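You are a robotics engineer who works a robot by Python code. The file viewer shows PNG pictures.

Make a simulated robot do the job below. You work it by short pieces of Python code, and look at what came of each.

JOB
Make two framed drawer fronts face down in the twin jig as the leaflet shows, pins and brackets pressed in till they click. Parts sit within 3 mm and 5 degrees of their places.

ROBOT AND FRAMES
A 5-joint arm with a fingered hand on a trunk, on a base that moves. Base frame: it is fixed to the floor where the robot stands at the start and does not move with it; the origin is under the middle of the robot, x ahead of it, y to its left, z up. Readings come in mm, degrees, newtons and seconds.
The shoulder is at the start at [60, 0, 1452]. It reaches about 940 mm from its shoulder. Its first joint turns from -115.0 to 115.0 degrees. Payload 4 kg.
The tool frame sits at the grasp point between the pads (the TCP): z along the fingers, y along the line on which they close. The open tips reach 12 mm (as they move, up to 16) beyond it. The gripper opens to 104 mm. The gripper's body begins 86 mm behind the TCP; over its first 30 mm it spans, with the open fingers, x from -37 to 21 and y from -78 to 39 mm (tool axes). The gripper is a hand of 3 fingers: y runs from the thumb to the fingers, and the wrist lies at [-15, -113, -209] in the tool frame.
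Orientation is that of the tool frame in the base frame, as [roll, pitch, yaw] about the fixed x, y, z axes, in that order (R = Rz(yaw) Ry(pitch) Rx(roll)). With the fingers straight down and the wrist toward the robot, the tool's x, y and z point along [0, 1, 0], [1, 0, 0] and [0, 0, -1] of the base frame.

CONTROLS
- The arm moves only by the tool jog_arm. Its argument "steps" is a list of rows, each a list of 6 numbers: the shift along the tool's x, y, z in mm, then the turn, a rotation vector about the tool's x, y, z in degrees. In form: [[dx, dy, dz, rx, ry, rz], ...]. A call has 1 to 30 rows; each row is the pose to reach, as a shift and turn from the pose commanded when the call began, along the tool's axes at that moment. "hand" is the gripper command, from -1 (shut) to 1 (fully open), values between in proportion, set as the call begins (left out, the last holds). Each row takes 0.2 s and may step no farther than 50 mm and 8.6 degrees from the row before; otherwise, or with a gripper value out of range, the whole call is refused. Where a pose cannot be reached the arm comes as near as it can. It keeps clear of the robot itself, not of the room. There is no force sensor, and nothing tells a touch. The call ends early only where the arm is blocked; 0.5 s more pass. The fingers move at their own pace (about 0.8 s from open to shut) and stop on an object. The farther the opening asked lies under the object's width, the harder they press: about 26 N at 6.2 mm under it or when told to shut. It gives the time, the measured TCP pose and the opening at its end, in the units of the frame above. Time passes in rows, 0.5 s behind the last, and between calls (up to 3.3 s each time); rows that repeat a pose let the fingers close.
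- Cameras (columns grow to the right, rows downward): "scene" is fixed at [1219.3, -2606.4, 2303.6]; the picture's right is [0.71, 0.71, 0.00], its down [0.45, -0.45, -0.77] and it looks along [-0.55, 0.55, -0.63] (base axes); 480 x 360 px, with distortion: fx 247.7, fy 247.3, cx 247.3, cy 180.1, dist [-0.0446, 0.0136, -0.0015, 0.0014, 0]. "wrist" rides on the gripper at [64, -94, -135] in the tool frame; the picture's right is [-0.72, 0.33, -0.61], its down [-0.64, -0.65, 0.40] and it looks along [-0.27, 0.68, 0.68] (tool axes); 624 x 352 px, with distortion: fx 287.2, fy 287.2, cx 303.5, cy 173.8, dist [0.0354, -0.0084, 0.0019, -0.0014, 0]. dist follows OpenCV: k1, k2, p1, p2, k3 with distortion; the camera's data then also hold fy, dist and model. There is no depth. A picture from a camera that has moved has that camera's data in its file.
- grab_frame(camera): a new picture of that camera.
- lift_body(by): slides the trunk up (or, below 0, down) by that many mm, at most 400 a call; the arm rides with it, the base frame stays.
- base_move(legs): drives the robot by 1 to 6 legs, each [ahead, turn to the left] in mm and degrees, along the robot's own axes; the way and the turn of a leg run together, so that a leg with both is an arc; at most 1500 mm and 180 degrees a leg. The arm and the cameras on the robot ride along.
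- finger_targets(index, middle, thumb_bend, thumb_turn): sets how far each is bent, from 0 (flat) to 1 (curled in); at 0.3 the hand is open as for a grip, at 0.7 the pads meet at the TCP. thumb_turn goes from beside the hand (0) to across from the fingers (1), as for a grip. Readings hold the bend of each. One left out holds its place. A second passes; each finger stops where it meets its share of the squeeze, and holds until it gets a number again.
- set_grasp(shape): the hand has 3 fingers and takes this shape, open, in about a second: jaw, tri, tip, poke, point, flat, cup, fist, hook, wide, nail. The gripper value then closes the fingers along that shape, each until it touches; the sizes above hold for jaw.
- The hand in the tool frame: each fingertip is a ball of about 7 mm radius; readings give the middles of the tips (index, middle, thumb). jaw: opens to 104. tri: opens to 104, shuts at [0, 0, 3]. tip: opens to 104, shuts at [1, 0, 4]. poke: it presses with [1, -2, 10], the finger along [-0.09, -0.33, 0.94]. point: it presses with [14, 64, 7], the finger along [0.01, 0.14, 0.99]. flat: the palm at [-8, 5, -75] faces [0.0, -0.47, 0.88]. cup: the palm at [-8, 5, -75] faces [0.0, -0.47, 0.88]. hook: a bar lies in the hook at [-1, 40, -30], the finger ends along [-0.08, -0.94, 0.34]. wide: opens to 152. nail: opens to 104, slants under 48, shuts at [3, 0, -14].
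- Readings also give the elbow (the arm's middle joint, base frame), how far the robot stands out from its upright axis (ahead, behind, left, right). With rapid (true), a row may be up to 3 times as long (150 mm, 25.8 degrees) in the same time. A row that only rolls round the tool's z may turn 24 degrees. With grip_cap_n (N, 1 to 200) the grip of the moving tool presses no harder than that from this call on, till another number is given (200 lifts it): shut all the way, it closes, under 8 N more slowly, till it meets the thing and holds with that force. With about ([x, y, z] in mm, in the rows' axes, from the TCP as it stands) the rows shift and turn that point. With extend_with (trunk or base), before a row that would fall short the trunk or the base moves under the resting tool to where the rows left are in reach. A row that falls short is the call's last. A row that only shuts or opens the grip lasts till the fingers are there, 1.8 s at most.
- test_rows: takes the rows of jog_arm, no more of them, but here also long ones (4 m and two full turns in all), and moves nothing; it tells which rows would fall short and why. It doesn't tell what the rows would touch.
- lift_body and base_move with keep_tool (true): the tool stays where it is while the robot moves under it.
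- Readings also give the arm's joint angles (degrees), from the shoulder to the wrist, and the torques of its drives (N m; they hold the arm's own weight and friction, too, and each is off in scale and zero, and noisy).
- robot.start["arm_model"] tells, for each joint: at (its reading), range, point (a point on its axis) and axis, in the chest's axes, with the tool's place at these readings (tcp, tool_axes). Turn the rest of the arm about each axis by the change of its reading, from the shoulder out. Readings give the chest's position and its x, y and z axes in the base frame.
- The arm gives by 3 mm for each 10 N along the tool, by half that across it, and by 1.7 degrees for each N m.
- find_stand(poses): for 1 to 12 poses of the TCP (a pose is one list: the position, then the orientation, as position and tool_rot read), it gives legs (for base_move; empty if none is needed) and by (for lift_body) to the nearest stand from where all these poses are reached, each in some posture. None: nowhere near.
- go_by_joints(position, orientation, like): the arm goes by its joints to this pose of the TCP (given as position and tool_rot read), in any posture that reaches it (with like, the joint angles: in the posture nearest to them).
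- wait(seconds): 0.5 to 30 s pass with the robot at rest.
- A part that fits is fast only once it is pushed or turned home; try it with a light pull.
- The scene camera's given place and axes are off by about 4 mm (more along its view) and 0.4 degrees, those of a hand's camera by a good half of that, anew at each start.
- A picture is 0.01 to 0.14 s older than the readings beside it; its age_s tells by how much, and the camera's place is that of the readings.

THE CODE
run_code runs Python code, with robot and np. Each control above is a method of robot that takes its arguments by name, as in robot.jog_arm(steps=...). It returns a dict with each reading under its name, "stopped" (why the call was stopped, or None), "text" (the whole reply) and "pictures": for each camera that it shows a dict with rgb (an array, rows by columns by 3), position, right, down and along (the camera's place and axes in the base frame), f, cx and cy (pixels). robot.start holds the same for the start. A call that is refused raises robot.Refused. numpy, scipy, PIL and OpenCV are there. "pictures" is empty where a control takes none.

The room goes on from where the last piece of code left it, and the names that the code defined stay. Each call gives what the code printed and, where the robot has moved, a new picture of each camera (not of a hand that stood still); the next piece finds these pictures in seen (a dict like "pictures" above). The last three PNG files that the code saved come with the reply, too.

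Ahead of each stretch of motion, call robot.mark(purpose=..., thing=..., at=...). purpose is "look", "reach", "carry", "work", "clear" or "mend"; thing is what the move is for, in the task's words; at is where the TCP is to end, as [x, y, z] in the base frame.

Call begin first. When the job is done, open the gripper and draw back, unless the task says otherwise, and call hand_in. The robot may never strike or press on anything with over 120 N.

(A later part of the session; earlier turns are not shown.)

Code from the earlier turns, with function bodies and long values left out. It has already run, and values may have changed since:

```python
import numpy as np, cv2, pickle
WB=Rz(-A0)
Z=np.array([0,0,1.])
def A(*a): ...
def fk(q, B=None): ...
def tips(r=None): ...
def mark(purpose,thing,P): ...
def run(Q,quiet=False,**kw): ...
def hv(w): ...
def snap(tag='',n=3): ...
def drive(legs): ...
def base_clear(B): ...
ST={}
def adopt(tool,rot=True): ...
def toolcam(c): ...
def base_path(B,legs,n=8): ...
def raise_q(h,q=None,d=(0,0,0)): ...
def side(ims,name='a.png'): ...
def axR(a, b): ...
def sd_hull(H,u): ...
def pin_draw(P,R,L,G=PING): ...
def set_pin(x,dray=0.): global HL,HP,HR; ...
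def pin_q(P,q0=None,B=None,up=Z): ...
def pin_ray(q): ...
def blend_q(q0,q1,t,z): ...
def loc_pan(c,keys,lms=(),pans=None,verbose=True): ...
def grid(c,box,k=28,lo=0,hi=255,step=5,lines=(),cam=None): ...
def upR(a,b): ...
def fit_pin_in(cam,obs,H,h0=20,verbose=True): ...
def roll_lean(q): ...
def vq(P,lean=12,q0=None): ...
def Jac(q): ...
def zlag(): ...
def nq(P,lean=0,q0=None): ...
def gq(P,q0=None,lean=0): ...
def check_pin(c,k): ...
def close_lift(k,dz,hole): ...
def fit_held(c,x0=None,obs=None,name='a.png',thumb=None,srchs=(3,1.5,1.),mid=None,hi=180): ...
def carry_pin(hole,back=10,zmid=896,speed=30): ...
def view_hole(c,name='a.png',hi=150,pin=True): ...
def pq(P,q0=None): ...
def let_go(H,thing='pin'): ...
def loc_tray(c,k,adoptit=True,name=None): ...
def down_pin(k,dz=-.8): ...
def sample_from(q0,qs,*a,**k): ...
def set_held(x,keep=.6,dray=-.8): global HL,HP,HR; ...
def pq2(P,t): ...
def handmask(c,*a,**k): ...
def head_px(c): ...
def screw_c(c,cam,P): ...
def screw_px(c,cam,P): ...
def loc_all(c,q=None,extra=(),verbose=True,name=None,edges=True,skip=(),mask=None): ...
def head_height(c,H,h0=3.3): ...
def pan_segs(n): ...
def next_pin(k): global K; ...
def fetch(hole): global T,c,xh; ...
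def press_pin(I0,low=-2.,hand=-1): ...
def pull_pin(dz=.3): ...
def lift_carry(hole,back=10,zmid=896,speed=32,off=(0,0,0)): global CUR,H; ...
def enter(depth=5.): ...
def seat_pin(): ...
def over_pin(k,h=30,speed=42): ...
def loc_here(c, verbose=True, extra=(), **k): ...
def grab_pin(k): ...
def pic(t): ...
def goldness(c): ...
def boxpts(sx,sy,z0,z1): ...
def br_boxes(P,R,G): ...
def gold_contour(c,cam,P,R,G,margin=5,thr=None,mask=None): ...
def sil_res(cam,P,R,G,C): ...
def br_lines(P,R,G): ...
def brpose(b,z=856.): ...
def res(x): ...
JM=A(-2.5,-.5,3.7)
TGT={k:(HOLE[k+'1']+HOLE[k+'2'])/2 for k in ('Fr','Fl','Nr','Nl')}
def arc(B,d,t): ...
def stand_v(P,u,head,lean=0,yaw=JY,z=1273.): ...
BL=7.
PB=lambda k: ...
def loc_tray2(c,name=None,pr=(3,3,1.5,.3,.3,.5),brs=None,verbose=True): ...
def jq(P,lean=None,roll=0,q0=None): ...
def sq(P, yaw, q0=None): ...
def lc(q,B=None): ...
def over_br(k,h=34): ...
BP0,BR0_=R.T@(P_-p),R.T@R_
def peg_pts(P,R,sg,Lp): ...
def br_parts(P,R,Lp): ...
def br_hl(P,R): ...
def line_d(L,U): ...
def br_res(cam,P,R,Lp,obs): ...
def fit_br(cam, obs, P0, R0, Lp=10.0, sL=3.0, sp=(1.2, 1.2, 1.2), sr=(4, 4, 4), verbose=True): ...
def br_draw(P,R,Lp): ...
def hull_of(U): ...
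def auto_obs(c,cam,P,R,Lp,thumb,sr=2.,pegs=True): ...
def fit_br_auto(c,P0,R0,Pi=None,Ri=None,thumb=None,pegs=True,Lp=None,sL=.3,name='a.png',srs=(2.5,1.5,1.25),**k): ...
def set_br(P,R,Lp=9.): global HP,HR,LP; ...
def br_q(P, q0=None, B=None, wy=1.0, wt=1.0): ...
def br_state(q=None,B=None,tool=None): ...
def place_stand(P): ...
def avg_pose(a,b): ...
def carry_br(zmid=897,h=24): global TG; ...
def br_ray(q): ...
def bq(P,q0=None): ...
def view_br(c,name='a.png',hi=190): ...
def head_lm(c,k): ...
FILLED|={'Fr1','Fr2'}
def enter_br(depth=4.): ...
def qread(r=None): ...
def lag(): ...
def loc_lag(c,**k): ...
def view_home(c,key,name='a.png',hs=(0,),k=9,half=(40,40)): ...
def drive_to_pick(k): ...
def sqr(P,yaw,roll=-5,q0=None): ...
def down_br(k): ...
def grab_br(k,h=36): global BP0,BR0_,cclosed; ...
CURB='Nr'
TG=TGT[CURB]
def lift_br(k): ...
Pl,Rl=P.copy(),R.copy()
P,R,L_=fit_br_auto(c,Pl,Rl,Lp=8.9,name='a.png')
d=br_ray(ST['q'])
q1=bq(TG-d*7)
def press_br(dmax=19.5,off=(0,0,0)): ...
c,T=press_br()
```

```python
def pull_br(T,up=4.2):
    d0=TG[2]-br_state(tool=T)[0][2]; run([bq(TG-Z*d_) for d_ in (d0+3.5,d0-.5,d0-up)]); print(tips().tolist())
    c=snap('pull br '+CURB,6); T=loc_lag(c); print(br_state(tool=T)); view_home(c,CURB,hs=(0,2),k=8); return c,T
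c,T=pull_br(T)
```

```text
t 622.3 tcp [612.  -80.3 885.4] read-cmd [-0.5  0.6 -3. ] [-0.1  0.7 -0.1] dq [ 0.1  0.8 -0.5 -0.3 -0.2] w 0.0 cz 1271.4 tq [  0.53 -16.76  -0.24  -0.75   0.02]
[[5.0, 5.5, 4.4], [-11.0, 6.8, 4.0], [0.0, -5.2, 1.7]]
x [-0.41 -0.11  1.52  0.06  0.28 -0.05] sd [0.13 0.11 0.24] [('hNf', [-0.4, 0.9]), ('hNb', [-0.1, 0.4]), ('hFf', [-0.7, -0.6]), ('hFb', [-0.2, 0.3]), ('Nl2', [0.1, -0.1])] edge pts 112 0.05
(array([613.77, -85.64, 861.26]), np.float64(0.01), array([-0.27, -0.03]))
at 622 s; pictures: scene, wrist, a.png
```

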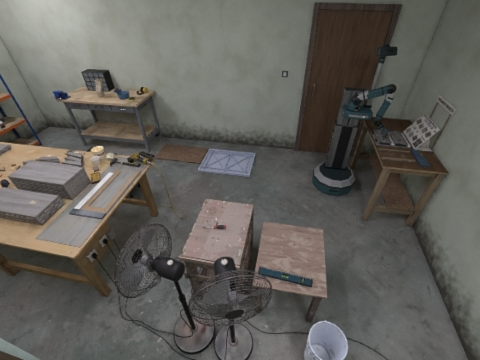

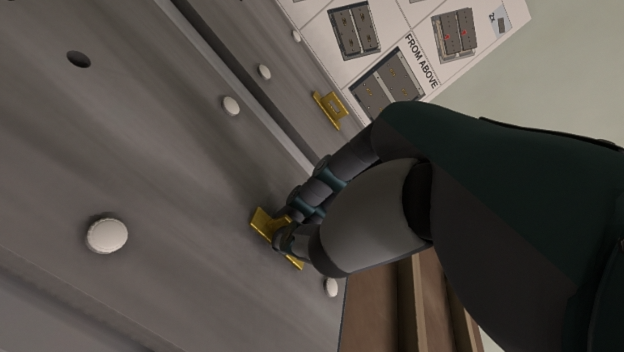

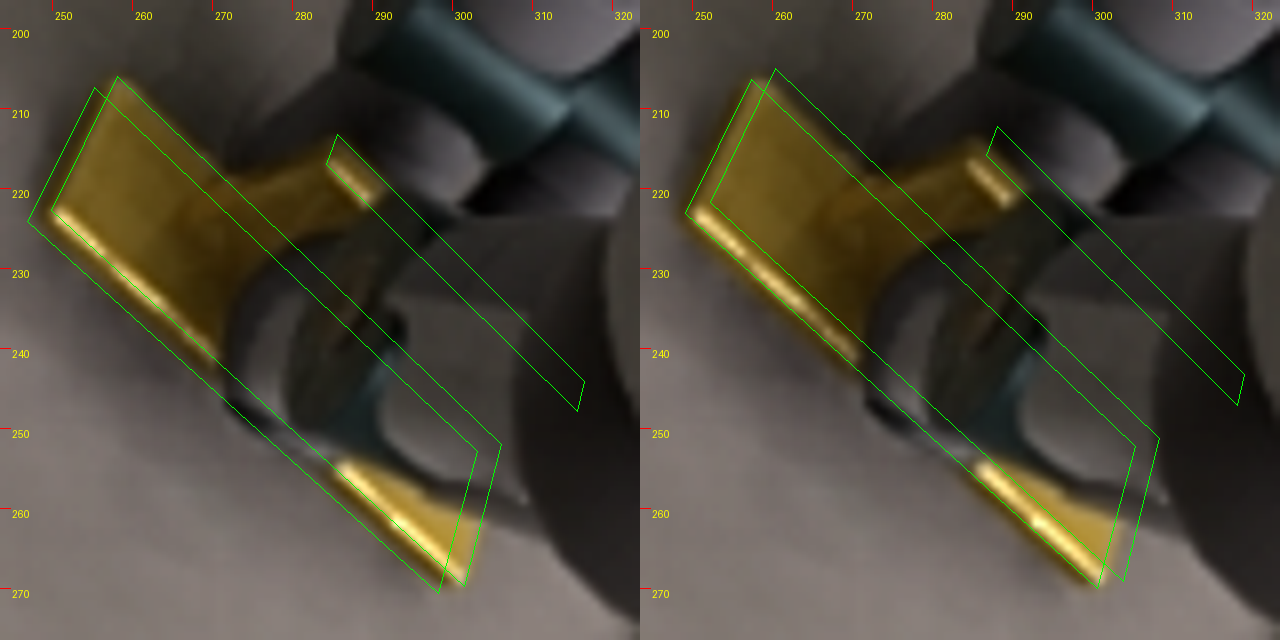

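```python
def next_br(k):
    Q=[raise_q(1),raise_q(14),raise_q(38)]; dd,Bp,qp=drive_to_pick(k); path=base_path(ST['B'],[(dd,0)])
    a,b=min(lc(Q[-1],b) for b in path),min(base_clear(b) for b in path); print('drive',round(dd),Bp.round(0),qp.round(0),'leaflet',a,'base',b,'tcp',fk(Q[-1])[0].round(0)); assert a>25 and b>20 and fk(Q[-1])[0][2]>923
    mark('clear','bracket',fk(Q[-1])[0]); run(Q,hand=hv(26)); snap('clear br '+CURB,6)
    mark('reach','bracket',fk(qp,Bp)[0]); dp=ST['dp'].copy(); drive([(dd,0)]); ST['dp']=dp; ST['dR']=np.eye(3)
    c=over_br(k); T=loc_tray2(c,'b.png'); return c,T
c,T=next_br(1)
```

```text
drive 228 [ 212. -182.  -90. 1272.] [-81.  81.  50.  11. -12.] leaflet 274 base 156.8662252367528 tcp [613. -81. 926.]
t 623.4 tcp [610.6 -81.3 926.5] read-cmd [-2.  -0.4  0.1] [-0.1  0.6 -0.3] dq [ 0.1  0.6 -0.2 -0.4 -0.2] w 25.3 cz 1271.7 tq [  0.22 -14.42  -1.84  -0.45   0.05]
base [ 211.  -186.2  -89.7 1271. ] off [-0.9 -4.6 -0.1 -0.8]
t 625.4 tcp [ 611.2 -310.8  924.2] read-cmd [-1.9  2.9 -1.4] [-0.1  0.6 -0.3] dq [ 0.1  0.6 -0.2 -0.4 -0.2] w 27.9 cz 1271.0 tq [ -0.2  -13.96  -2.21  -0.51   0.12]
lean (np.float64(5.580492220097623e-15), np.float64(6.5758060475843125))
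11 rows, leaflet 90
t 628.0 tcp [ 950.  -343.7  906.4] read-cmd [-1.   2.9 -0.7] [-0.2 -0.   0.3] dq [ 0.   0.2  0.  -0.3 -0.4] w 27.9 cz 1272.1 tq [  0.13 -24.68  -9.71  -0.46   0.08]
27.9 [[6.3, 20.2, 2.7], [-12.0, 20.2, 4.3], [0.2, -19.9, 3.4]]
x [-0.03  1.36 -0.52  0.32 -0.17  0.36] sd [0.27 0.25 0.31 0.31 0.31 0.15] [('T0', [0.1, 0.9]), ('T1', [-0.1, 0.3]), ('T2', [-0.2, 0.1]), ('T3', [-0.1, -0.1])] [(0, 119, np.float64(0.18))]
at 628 s; pictures: scene, wrist, b.png
```

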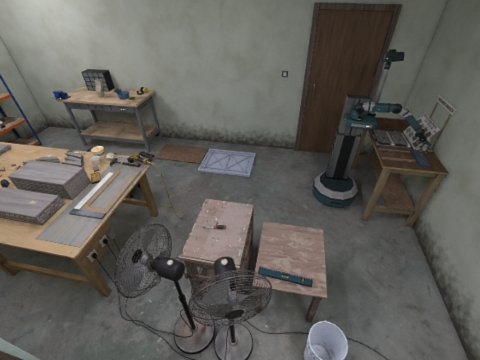

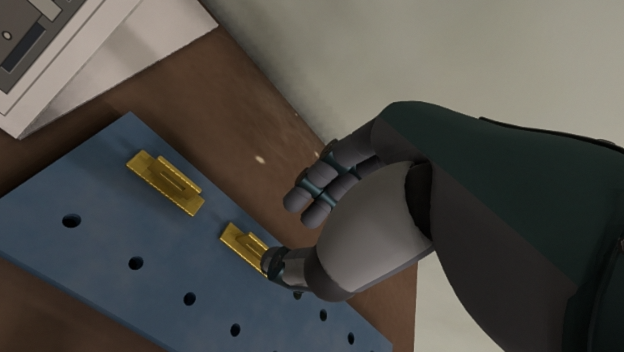

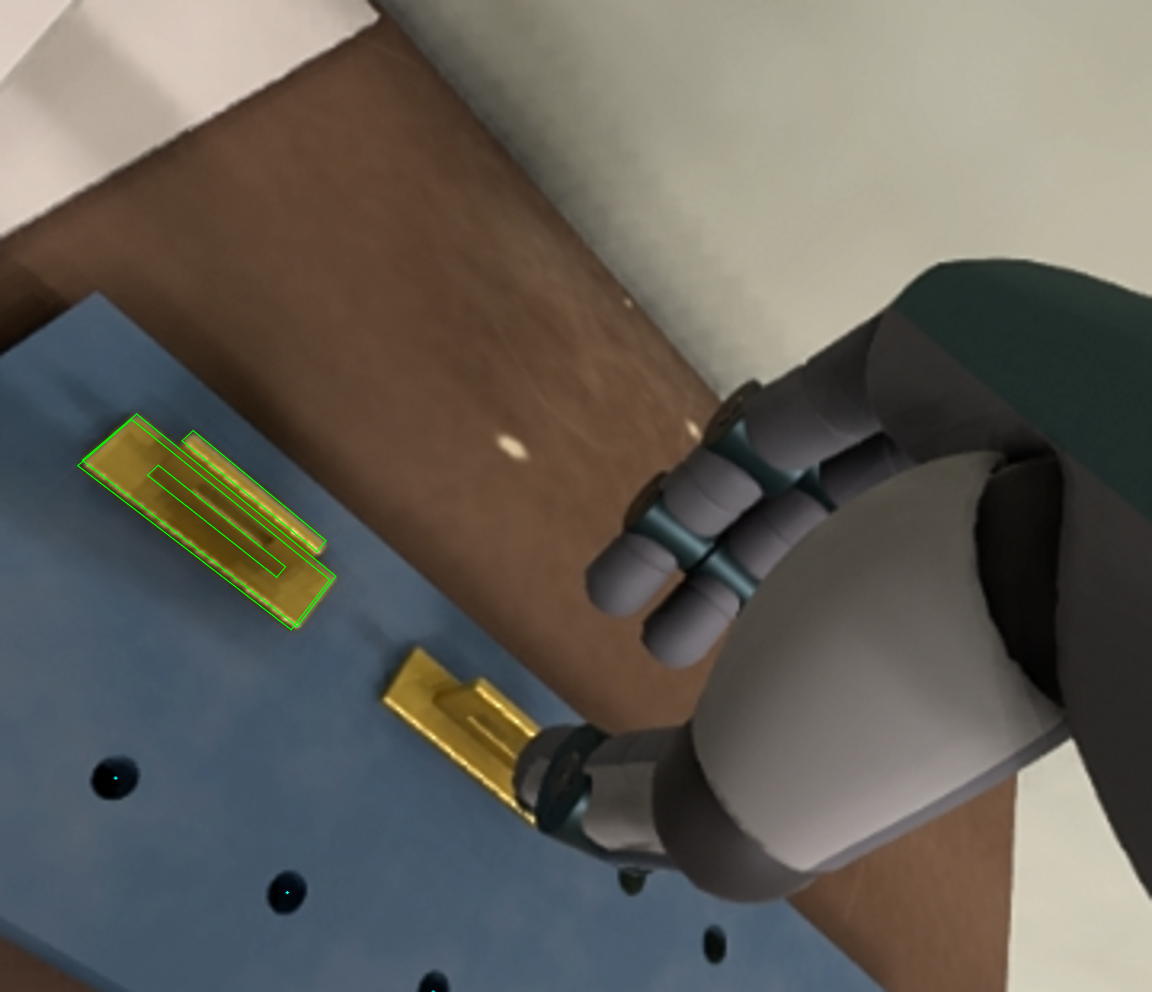

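```python
adopt(T)
c=down_br(1); T=loc_tray2(c); e=T[0]+T[1]@JM-PB(1); print('tips mid vs target',e.round(2)); assert np.abs(e).max()<1.6
c=grab_br(1)
side([grid(c,(238,200,318,280),8,0,190,step=10,lines=br_draw(BP0,BR0_,8.9),cam=toolcam(c)),grid(c,(238,200,318,280),8,0,190,step=10)],'a.png')
```

```text
dp [ 1.5 -1.8 -2.1] dR [ 0.32 -0.17  0.36]
[array([-81.4,  76.4,  56.4,   7.9, -10.6]), array([-81.4,  77.6,  57.3,   3.8, -10.6]), array([-81.4,  78.3,  57.6,   1.7, -10.5])] (np.float64(-4.999999999999997), np.float64(6.756840434926804)) leaflet 96
t 628.9 tcp [ 950.  -344.5  872.3] read-cmd [-0.7  2.  -0.8] [-0.4  0.4 -0.3] dq [ 0.   0.6 -0.6  0.2 -0.2] w 27.9 cz 1272.1 tq [ -0.34 -24.29  -9.5   -0.56   0.11]
x [ 0.69  0.13 -0.51  0.17 -0.1  -0.02] sd [0.12 0.09 0.23 0.2  0.25 0.12] [('T0', [0.4, 0.6]), ('T1', [-0.2, 0.1]), ('T2', [-0.2, -0.1]), ('T3', [-0.0, 0.0])] [(0, 142, np.float64(0.4))]
tips mid vs target [ 0.69  0.14 -0.52]
t 630.6 tcp [ 949.6 -344.5  872.7] read-cmd [-1.1  2.1 -0.4] [-0.4  0.3 -0.2] dq [ 0.   0.4 -0.3  0.1 -0.2] w 0.0 cz 1272.1 tq [  0.01 -23.7   -9.8   -0.51   0.09]
0.0 [[6.2, 3.9, 3.0], [-11.1, 3.8, 4.2], [-0.4, -9.2, 3.1]]
x [ 0.3   0.23 -0.06  0.13 -0.14  0.02] sd [0.13 0.09 0.23 0.19 0.26 0.12] [('T0', [0.4, 0.6]), ('T1', [-0.1, 0.1]), ('T2', [-0.2, -0.1]), ('T3', [-0.0, 0.1])] [(0, 143, np.float64(0.33))]
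[-1.19 -2.02 16.99] [[ 0.01  0.99 -0.12]
 [ 1.    0.    0.09]
 [ 0.09 -0.12 -0.99]]
at 631 s; pictures: scene, wrist, a.png
```

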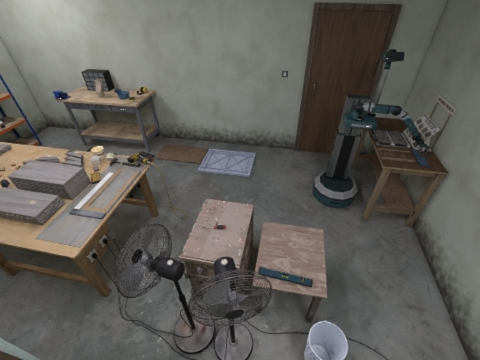

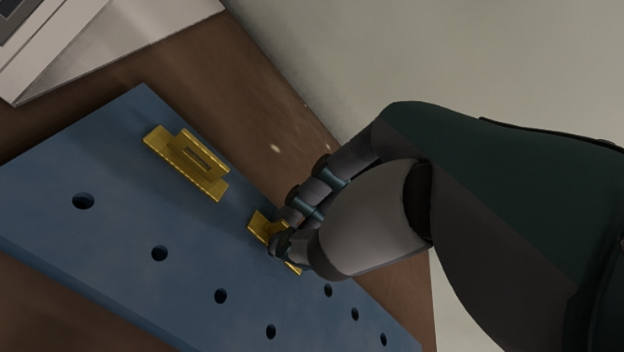

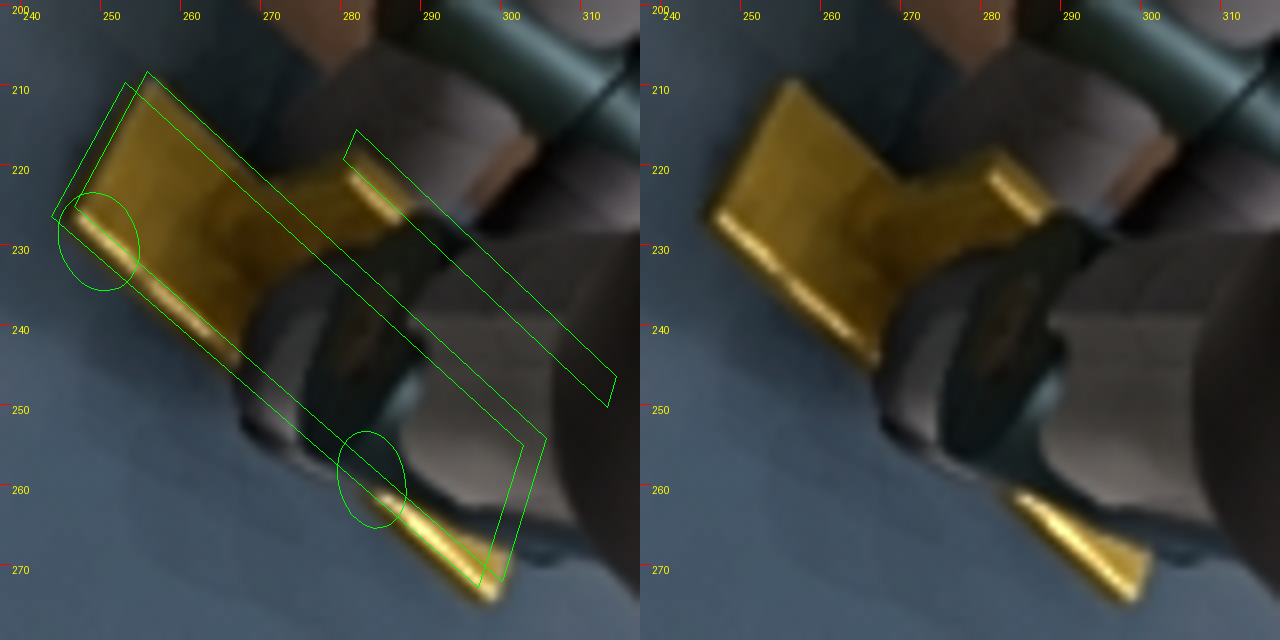

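```python
CURB='Fl'; TG=TGT[CURB]
mark('carry','bracket',TG+Z*16)
c=lift_br(1)
P,R,L_=fit_br_auto(c,BP0,BR0_,Lp=8.9,name='a.png'); print(P,R)
```

```text
t 631.8 tcp [ 948.7 -344.4  909.2] read-cmd [-2.   2.2  0.1] [-0.5  0.3 -0.2] dq [ 0.   0.2 -0.  -0.1 -0.2] w 0.0 cz 1272.1 tq [ -0.06 -23.18  -9.86  -0.5    0.11]
0.0 [[6.4, 4.8, 3.3], [-12.3, 3.5, 4.0], [1.0, -8.5, 2.5]]
shift [ 0.24 -0.74 -0.14] turn [ 0.7 -1.6 -3.8] Lp 8.6 sd [0.43 0.28 0.53 0.48 0.52 0.43 0.2 ] rms 1.35
[-1.75 -1.41 17.24] [[-0.06  0.99 -0.13]
 [ 1.    0.07  0.06]
 [ 0.07 -0.12 -0.99]]
at 632 s; pictures: scene, wrist, a.png
```

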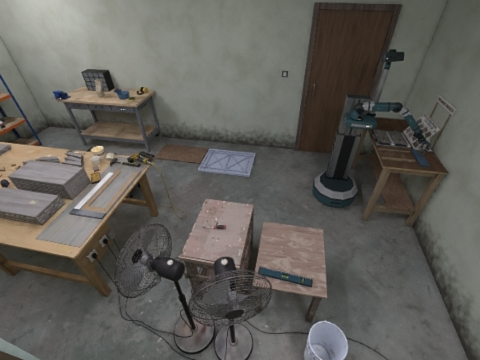

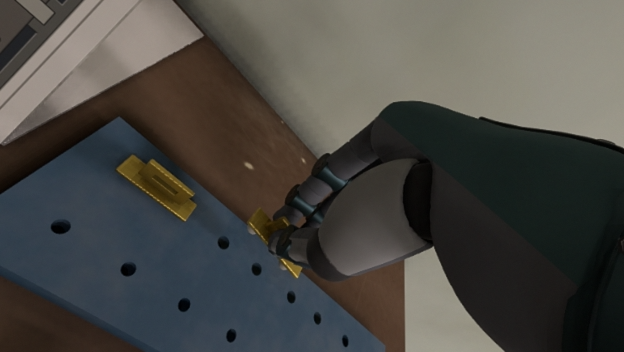

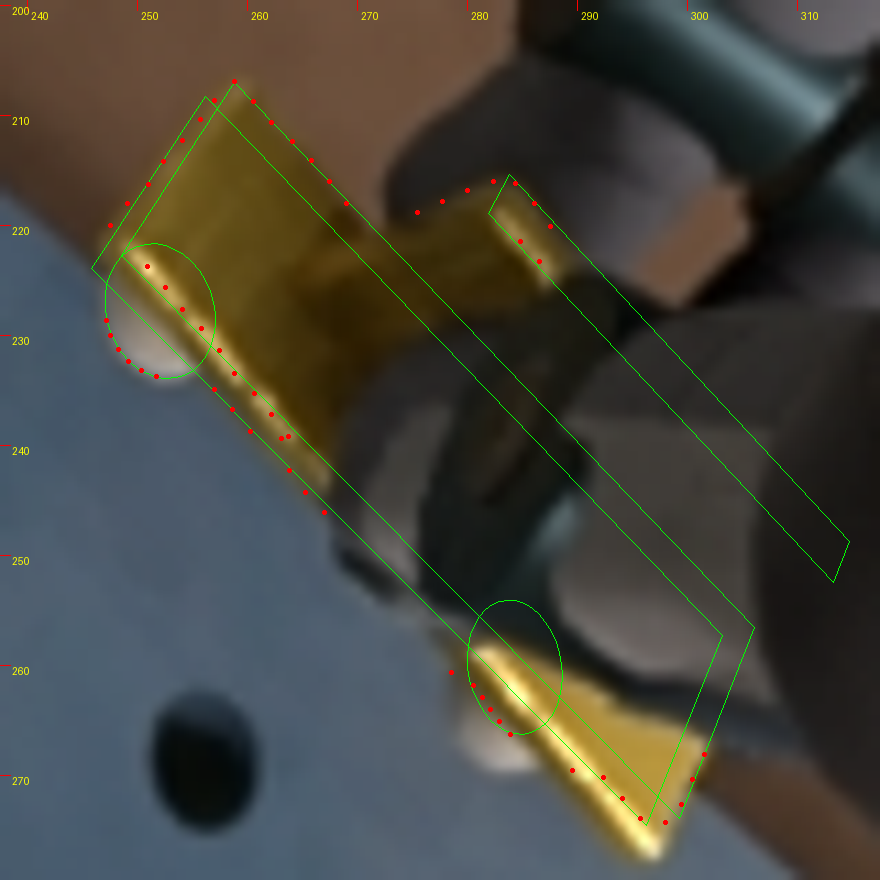

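```python
def px(L,o=(238,200),k=11): return [A(o[0]+x/k-.5,o[1]+y/k-.5) for x,y in L]
print(list(br_hl(P,R).keys()))
grid(c,(238,200,318,285),11,0,190,step=10).save('b.png')
hk=list(br_hl(P,R).keys())
obs={'l':px([(106,320),(112,338),(122,355),(140,372),(160,379),(180,377)]),'r':px([(460,722),(466,745),(482,762),(505,770),(528,768)]),hk[0]:px([(145,262),(185,312),(235,372),(265,410),(486,657),(515,693),(560,745),(610,803),(650,848)]),'p':px([(245,88),(275,120),(310,160),(340,198),(200,115),(160,168),(120,215),(705,760),(690,800),(672,835)])}
P1,R1,L_=fit_br(toolcam(c),obs,BP0,BR0_,8.9,.3,sr=(8,8,8))
P,R,L_=fit_br_auto(c,BP0,BR0_,Pi=P1,Ri=R1,Lp=8.9,name='a.png',srs=(1.5,1.25),sr=(8,8,8)); print(P,R)
```

```text
['e', 'f']
shift [-0.96 -0.44 -0.3 ] turn [-0.6 -2.  -9. ] Lp 8.8 sd [0.62 0.32 0.83 1.11 0.89 0.82 0.27] rms 0.43
shift [-0.84 -0.63 -0.08] turn [ 0.7 -0.8 -8. ] Lp 8.7 sd [0.39 0.24 0.5  0.46 0.52 0.39 0.18] rms 0.78
[-1.66 -2.65 17.06] [[-0.13  0.98 -0.13]
 [ 0.99  0.14  0.07]
 [ 0.09 -0.12 -0.99]]
at 632 s; pictures: b.png, a.png
```

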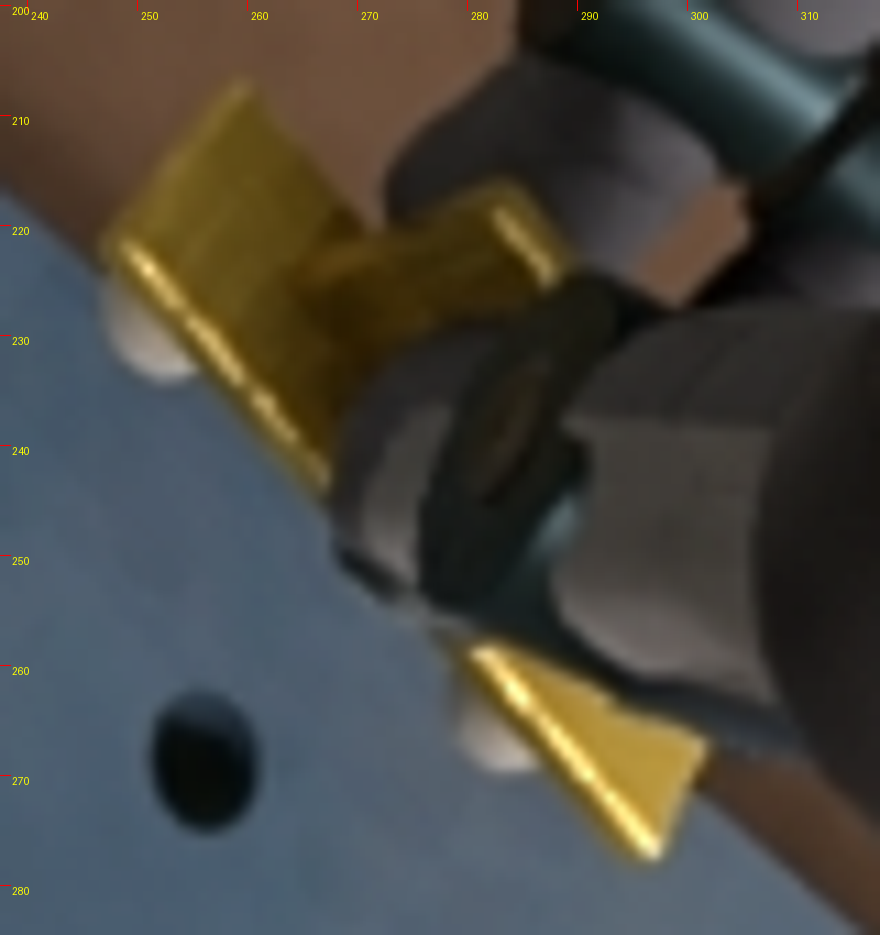

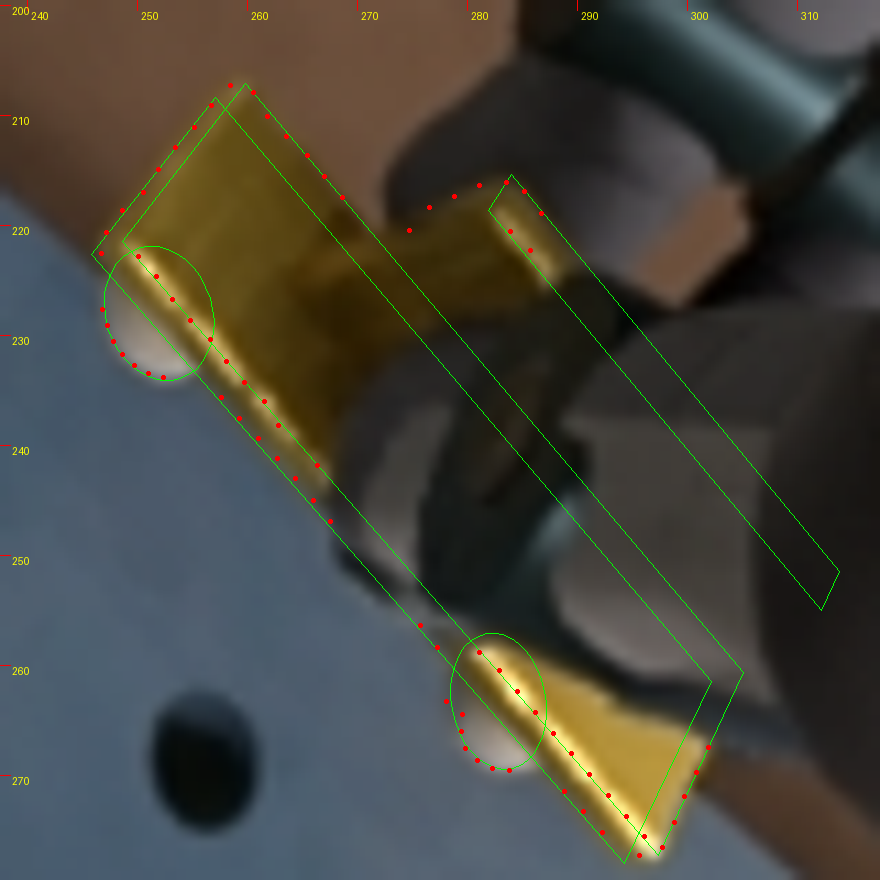

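```python
set_br(P,R,8.9); Pl,Rl=P.copy(),R.copy()
def place_stand(P):
    from scipy.optimize import brentq
    def f(d_):
        B=arc(ST['B'],d_,0); q=br_q(P,A(-81,58,100,-18,-11.5),B,wy=0.01); return br_state(q,B)[1],q,B
    d0=-(P[1]+35+(P[0]-ST['B'][0])*np.tan(np.radians(1.35*BL))-ST['B'][1])
    d_=brentq(lambda d_:f(d_)[0],d0-130,d0+130); return d_,f(d_)[2],f(d_)[1]
c=carry_br(905,35)
T=loc_here(c,name='b.png')
P,R,L_=fit_br_auto(c,Pl,Rl,Lp=8.9,name='a.png'); print(P,R)
```

```text
drive -306 [ 209.  120.  -90. 1271.] [-90.  57. 105. -24. -11.]
every row is in reach
fingertips at the last pose, as now bent (base frame): [[779.0, 254.0, 926.0], [790.0, 240.0, 927.0], [772.0, 241.0, 926.0]]
t 633.9 tcp [ 784.6 -230.7  929.4] read-cmd [-0.9  0.9 -0.2] [-0.7  0.2 -0.2] dq [ 0.1  0.4 -0.1 -0.1 -0.4] w 0.0 cz 1272.1 tq [ -0.35 -18.89  -6.4   -0.44   0.14]
base [ 209.2  121.2  -89.8 1271.7] off [-0.2  1.5 -0.1  0.7]
t 636.4 tcp [781.4  77.3 929.7] read-cmd [-2.1  2.5 -0.6] [-0.5  0.6 -0.1] dq [-0.   0.3 -0.1 -0.  -0.3] w 0.0 cz 1271.7 tq [ -0.11 -18.62  -6.42  -0.54   0.12]
0.0 [[6.4, 4.8, 3.3], [-11.9, 2.9, 4.3], [-0.4, -8.4, 2.7]]
x [-0.32  2.36 -0.09 -0.22 -0.04  0.19] sd [0.21 0.21 0.31] [('hFl', [-0.2, 0.3]), ('Fl1', [0.0, -0.0]), ('Fl2', [0.0, -0.0])] edge pts 67 0.07
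shift [ 0.09 -0.23 -0.13] turn [ 0.2 -0.2  0.2] Lp 8.8 sd [0.41 0.2  0.49 0.44 0.51 0.38 0.17] rms 0.83
[-1.85 -2.54 17.23] [[-0.13  0.98 -0.13]
 [ 0.99  0.14  0.07]
 [ 0.09 -0.12 -0.99]]
at 636 s; pictures: scene, wrist, b.png, a.png
```

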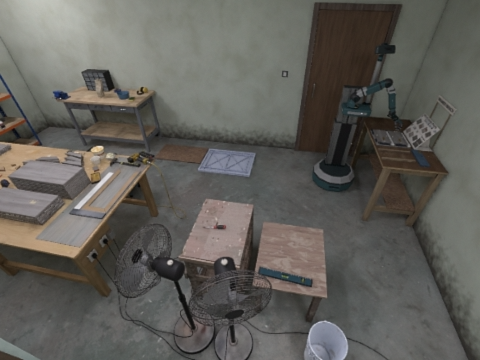

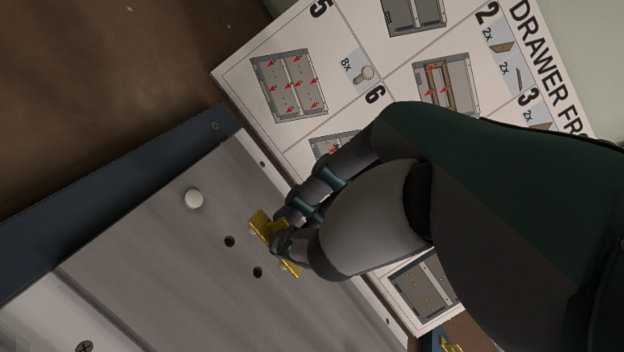

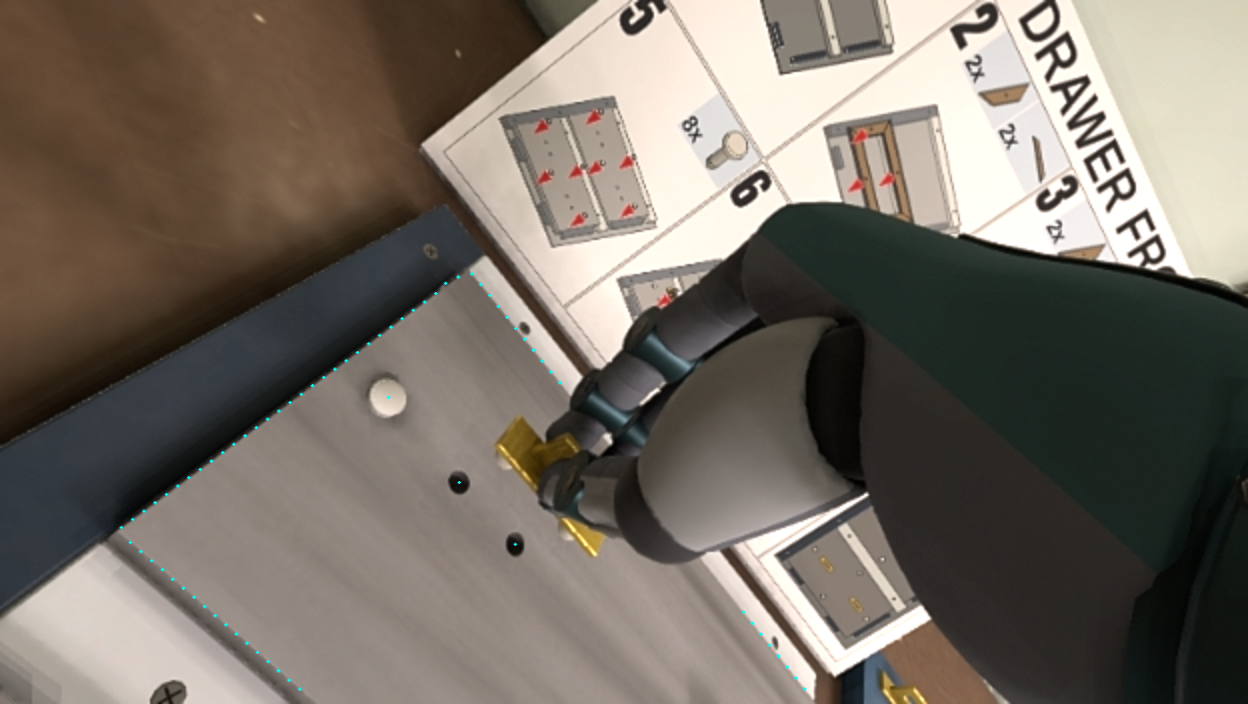

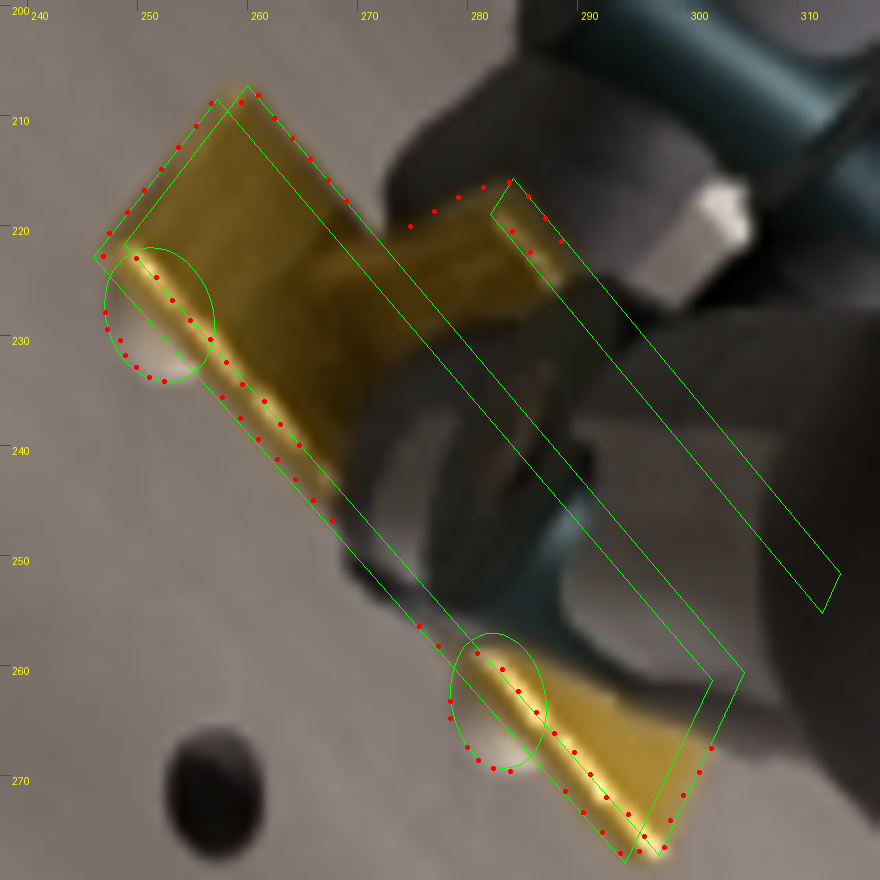

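```python
set_br(*avg_pose((Pl,Rl),(P,R)),8.9); adopt(T)
def near_br():
    d=br_ray(ST['q']); q1=bq(TG-d*7); print(br_state(q1),roll_lean(q1),q1.round(1),'leaflet',lc(q1)); assert lc(q1)>20
    run([bq((br_state()[0]+TG-d*7)/2),q1]); c=snap('near br '+CURB,8); FILLED.update([CURB+'1',CURB+'2']) if isinstance(FILLED,set) else FILLED.extend([CURB+'1',CURB+'2'])
    T=loc_here(c); view_br(c); return c,T
c,T=near_br()
```

```text
dp [ 1.2  0.6 -2.2] dR [-0.22 -0.04  0.19]
(array([783.21,  71.04, 876.08]), np.float64(0.02), array([0.  , 0.13])) (np.float64(-4.144371497753151), np.float64(7.217504114552581)) [-90.3  55.8 106.5 -24.  -10.6] leaflet 114
t 637.3 tcp [781.2  73.7 900.7] read-cmd [-2.7 -1.4 -1.2] [-0.2  0.   0.3] dq [ 0.1  0.4 -0.  -0.3 -0.6] w 0.0 cz 1271.7 tq [ -0.2  -19.55  -5.71  -0.62   0.09]
x [-0.29 -0.28 -0.28 -0.23 -0.15  0.16] sd [0.18 0.13 0.49] [('hFl', [-0.2, 0.3])] edge pts 74 0.18
pegs [-4.27  1.98  4.92] yaw 0.18 tilt [ 0.15 -0.11]
holes px [[251.5, 228.3], [281.1, 262.3]] pegs px [[250.9, 228.5], [281.7, 263.5]]
at 637 s; pictures: scene, wrist, a.png
```

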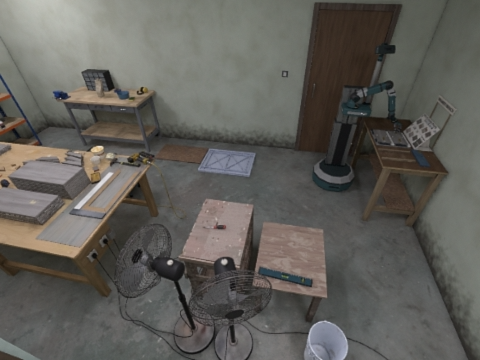

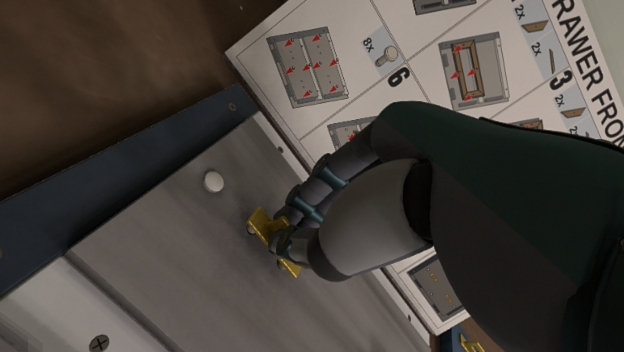

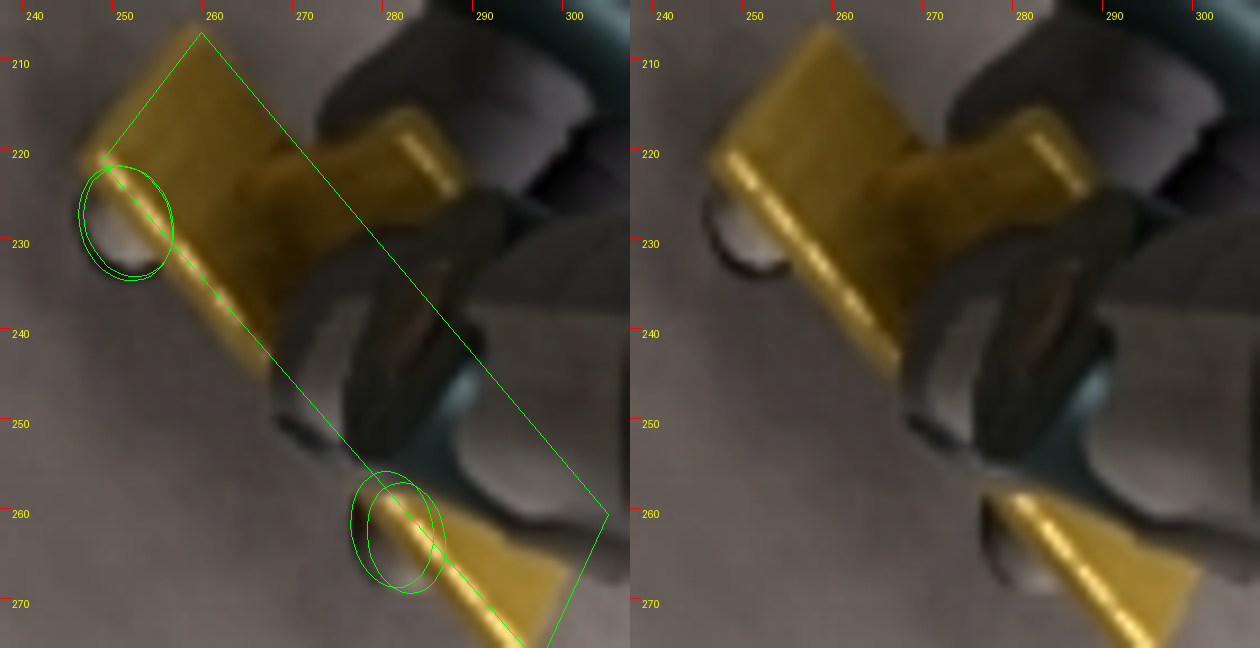

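```python
adopt(T)
c=enter_br(); T=loc_here(c); view_br(c)
```

```text
dp [ 0.9  0.3 -2.4] dR [-0.45 -0.2   0.35]
t 639.1 tcp [787.7  73.8 893.2] read-cmd [-0.3  1.   0.5] [ 0.1  0.3 -0.1] dq [-0.1  0.3 -0.  -0.3 -0.2] w 0.0 cz 1271.7 tq [ -1.01 -18.64  -6.2   -0.51   0.21]
0.0 [[7.7, 4.9, 3.8], [-12.9, 2.7, 4.0], [0.1, -8.7, 3.3]]
x [ 0.34  1.3   0.43  0.12 -0.12 -0.2 ] sd [0.18 0.11 0.49] [('hFl', [-0.1, 0.2])] edge pts 75 0.15
pegs [ 0.38  1.35 -3.58] yaw -0.21 tilt [0.13 0.01]
holes px [[255.4, 229.1], [286.4, 264.3]] pegs px [[250.9, 228.5], [281.7, 263.5]]
at 639 s; pictures: scene, wrist, a.png
```

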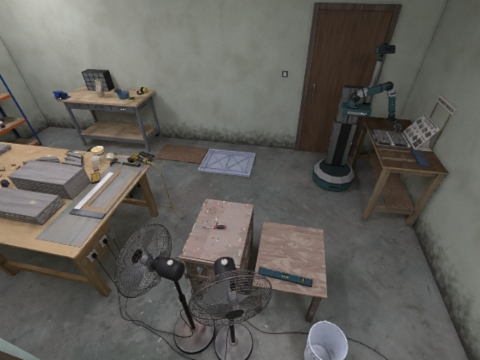

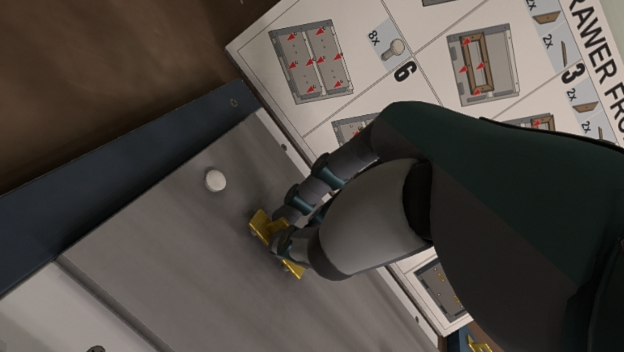

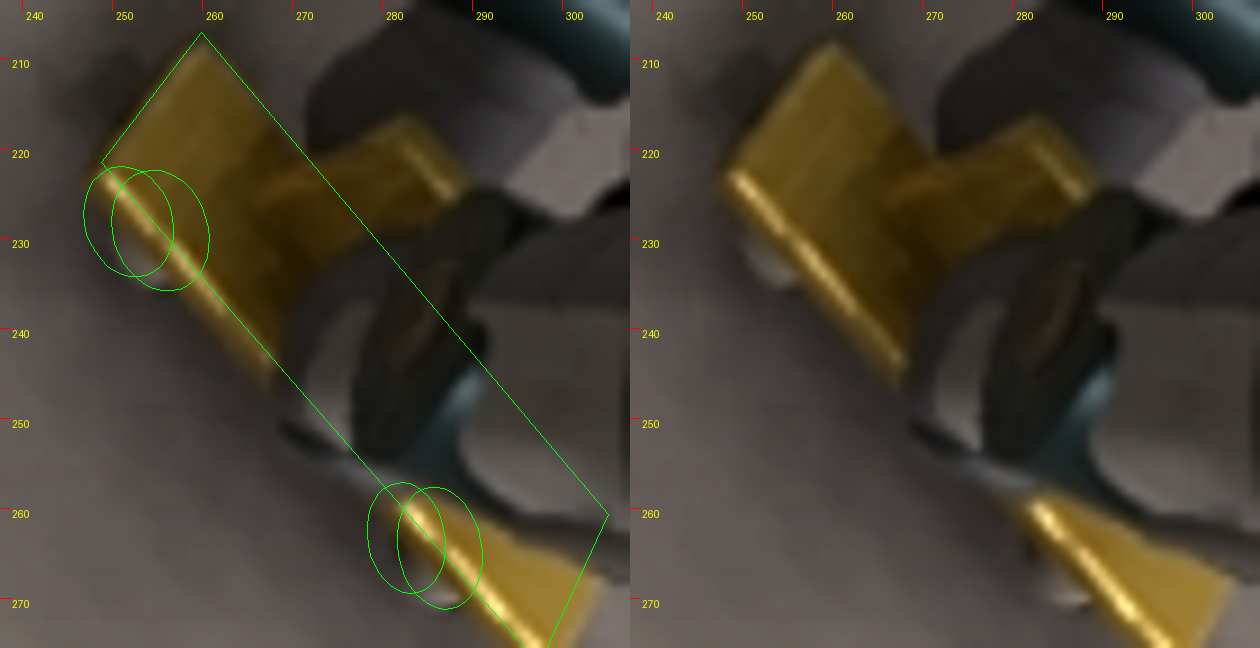

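```python
c,T=press_br(off=(-.2,-.7,0))
```

```text
t 640.7 tcp [787.6  72.4 885.8] read-cmd [-0.2  0.3  8.6] [ 0.1 -0.1  0. ] dq [-0.1 -0.6  0.4 -0.1 -0.2] w 0.0 cz 1272.1 tq [-0.79 -8.24 -1.91  1.48  0.16]
[[4.2, 3.5, 2.5], [-12.4, 1.6, 3.5], [-0.4, -8.3, 1.9]]
x [ 1.1   0.91 -0.73 -0.87  0.07 -0.22] sd [0.31 0.13 0.66] [] edge pts 63 0.28
(array([788.92,  69.2 , 854.81]), np.float64(0.05), array([ 0.22, -1.2 ]))
at 641 s; pictures: scene, wrist, a.png
```

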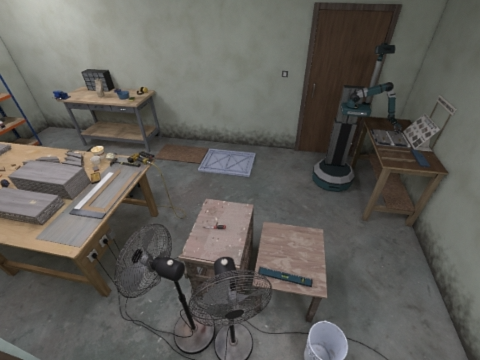

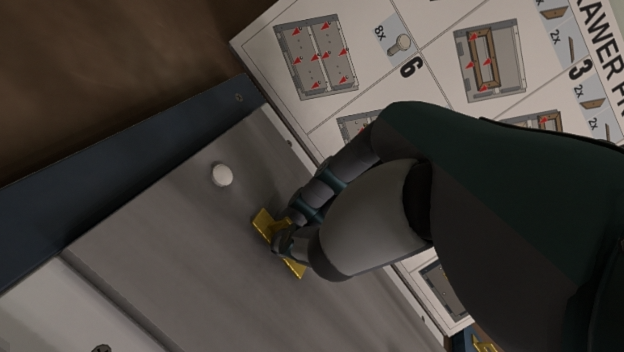

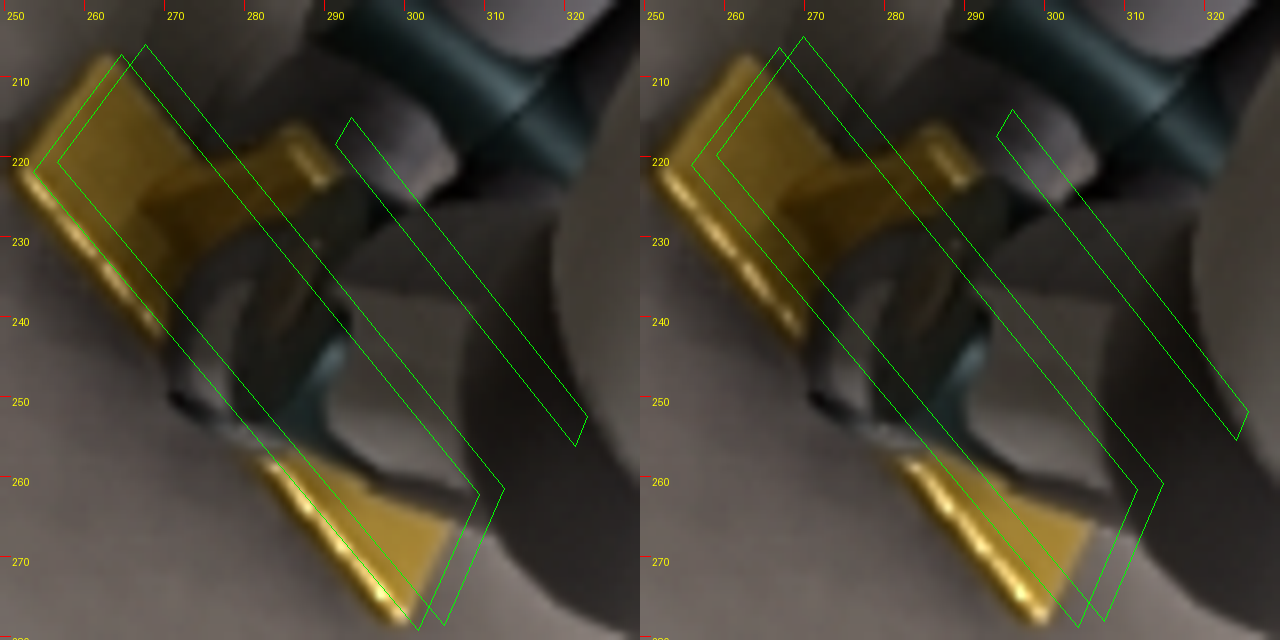

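```python
def loc_lag(c,**k):
    dp=ST['dp'].copy(); pr=WB@np.array(c['r']['position'],float) if WB.shape==(3,3) else None
    ST['dp']=dp+A(0,0,(np.array(c['r']['position'])[2]-fk(ST['q'])[0][2]))
    try: return loc_here(c,**k)
    finally: ST['dp']=dp
T=loc_lag(c); print(br_state(tool=T)); view_home(c,CURB,hs=(0,2),k=8)
```

```text
x [ 0.33  1.3   0.18  0.13 -0.26 -0.09] sd [0.25 0.11 0.63] [('hFl', [-0.4, 0.0])] edge pts 77 0.16
(array([787.52,  69.33, 860.16]), np.float64(-0.11), array([ 0.26, -0.04]))
at 641 s; pictures: a.png
```

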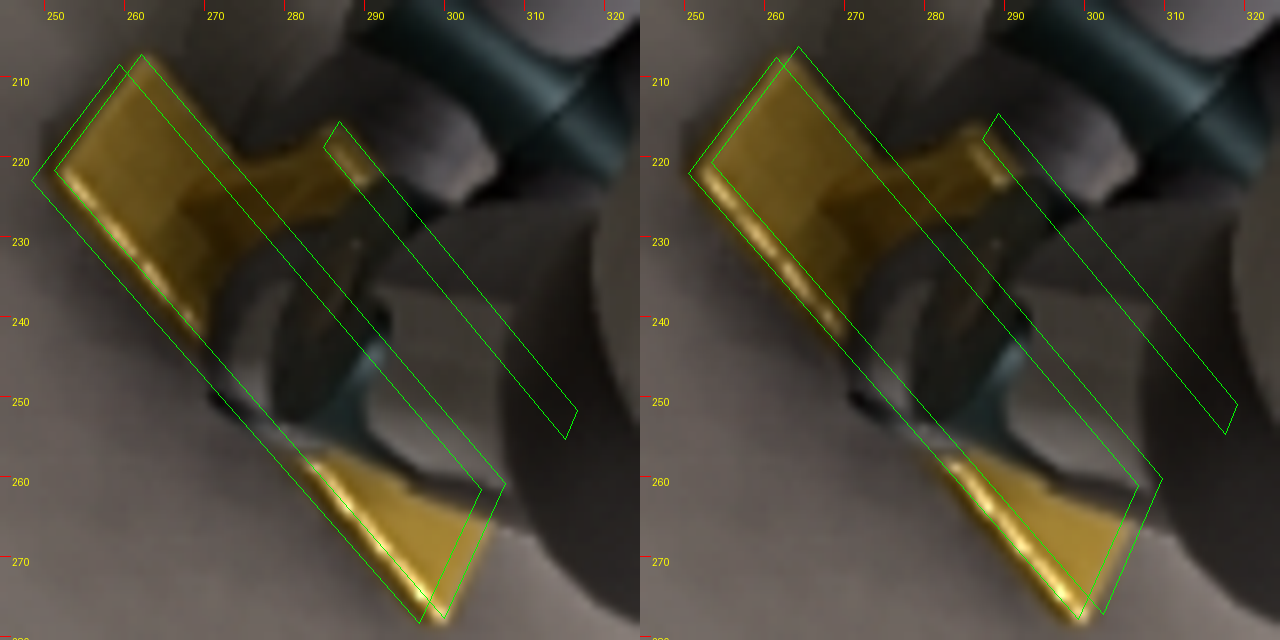

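```python
c,T=pull_br(T)
```

```text
t 641.6 tcp [787.8  72.2 886.7] read-cmd [-0.2 -0.6 -3.5] [ 0.4  0.4 -0.2] dq [-0.   0.6 -0.1 -0.5 -0.2] w 0.0 cz 1272.3 tq [ -1.01 -22.47  -7.59  -1.24   0.2 ]
[[4.2, 3.5, 2.5], [-8.3, 2.1, 5.0], [1.4, -8.0, 2.9]]
x [ 0.42 -0.15  0.27  0.1  -0.08 -0.19] sd [0.19 0.1  0.46] [('hFl', [-0.1, 0.1])] edge pts 77 0.06
(array([787.72,  68.56, 861.15]), np.float64(-0.2), array([ 0.08, -0.02]))
at 642 s; pictures: scene, wrist, a.png
```

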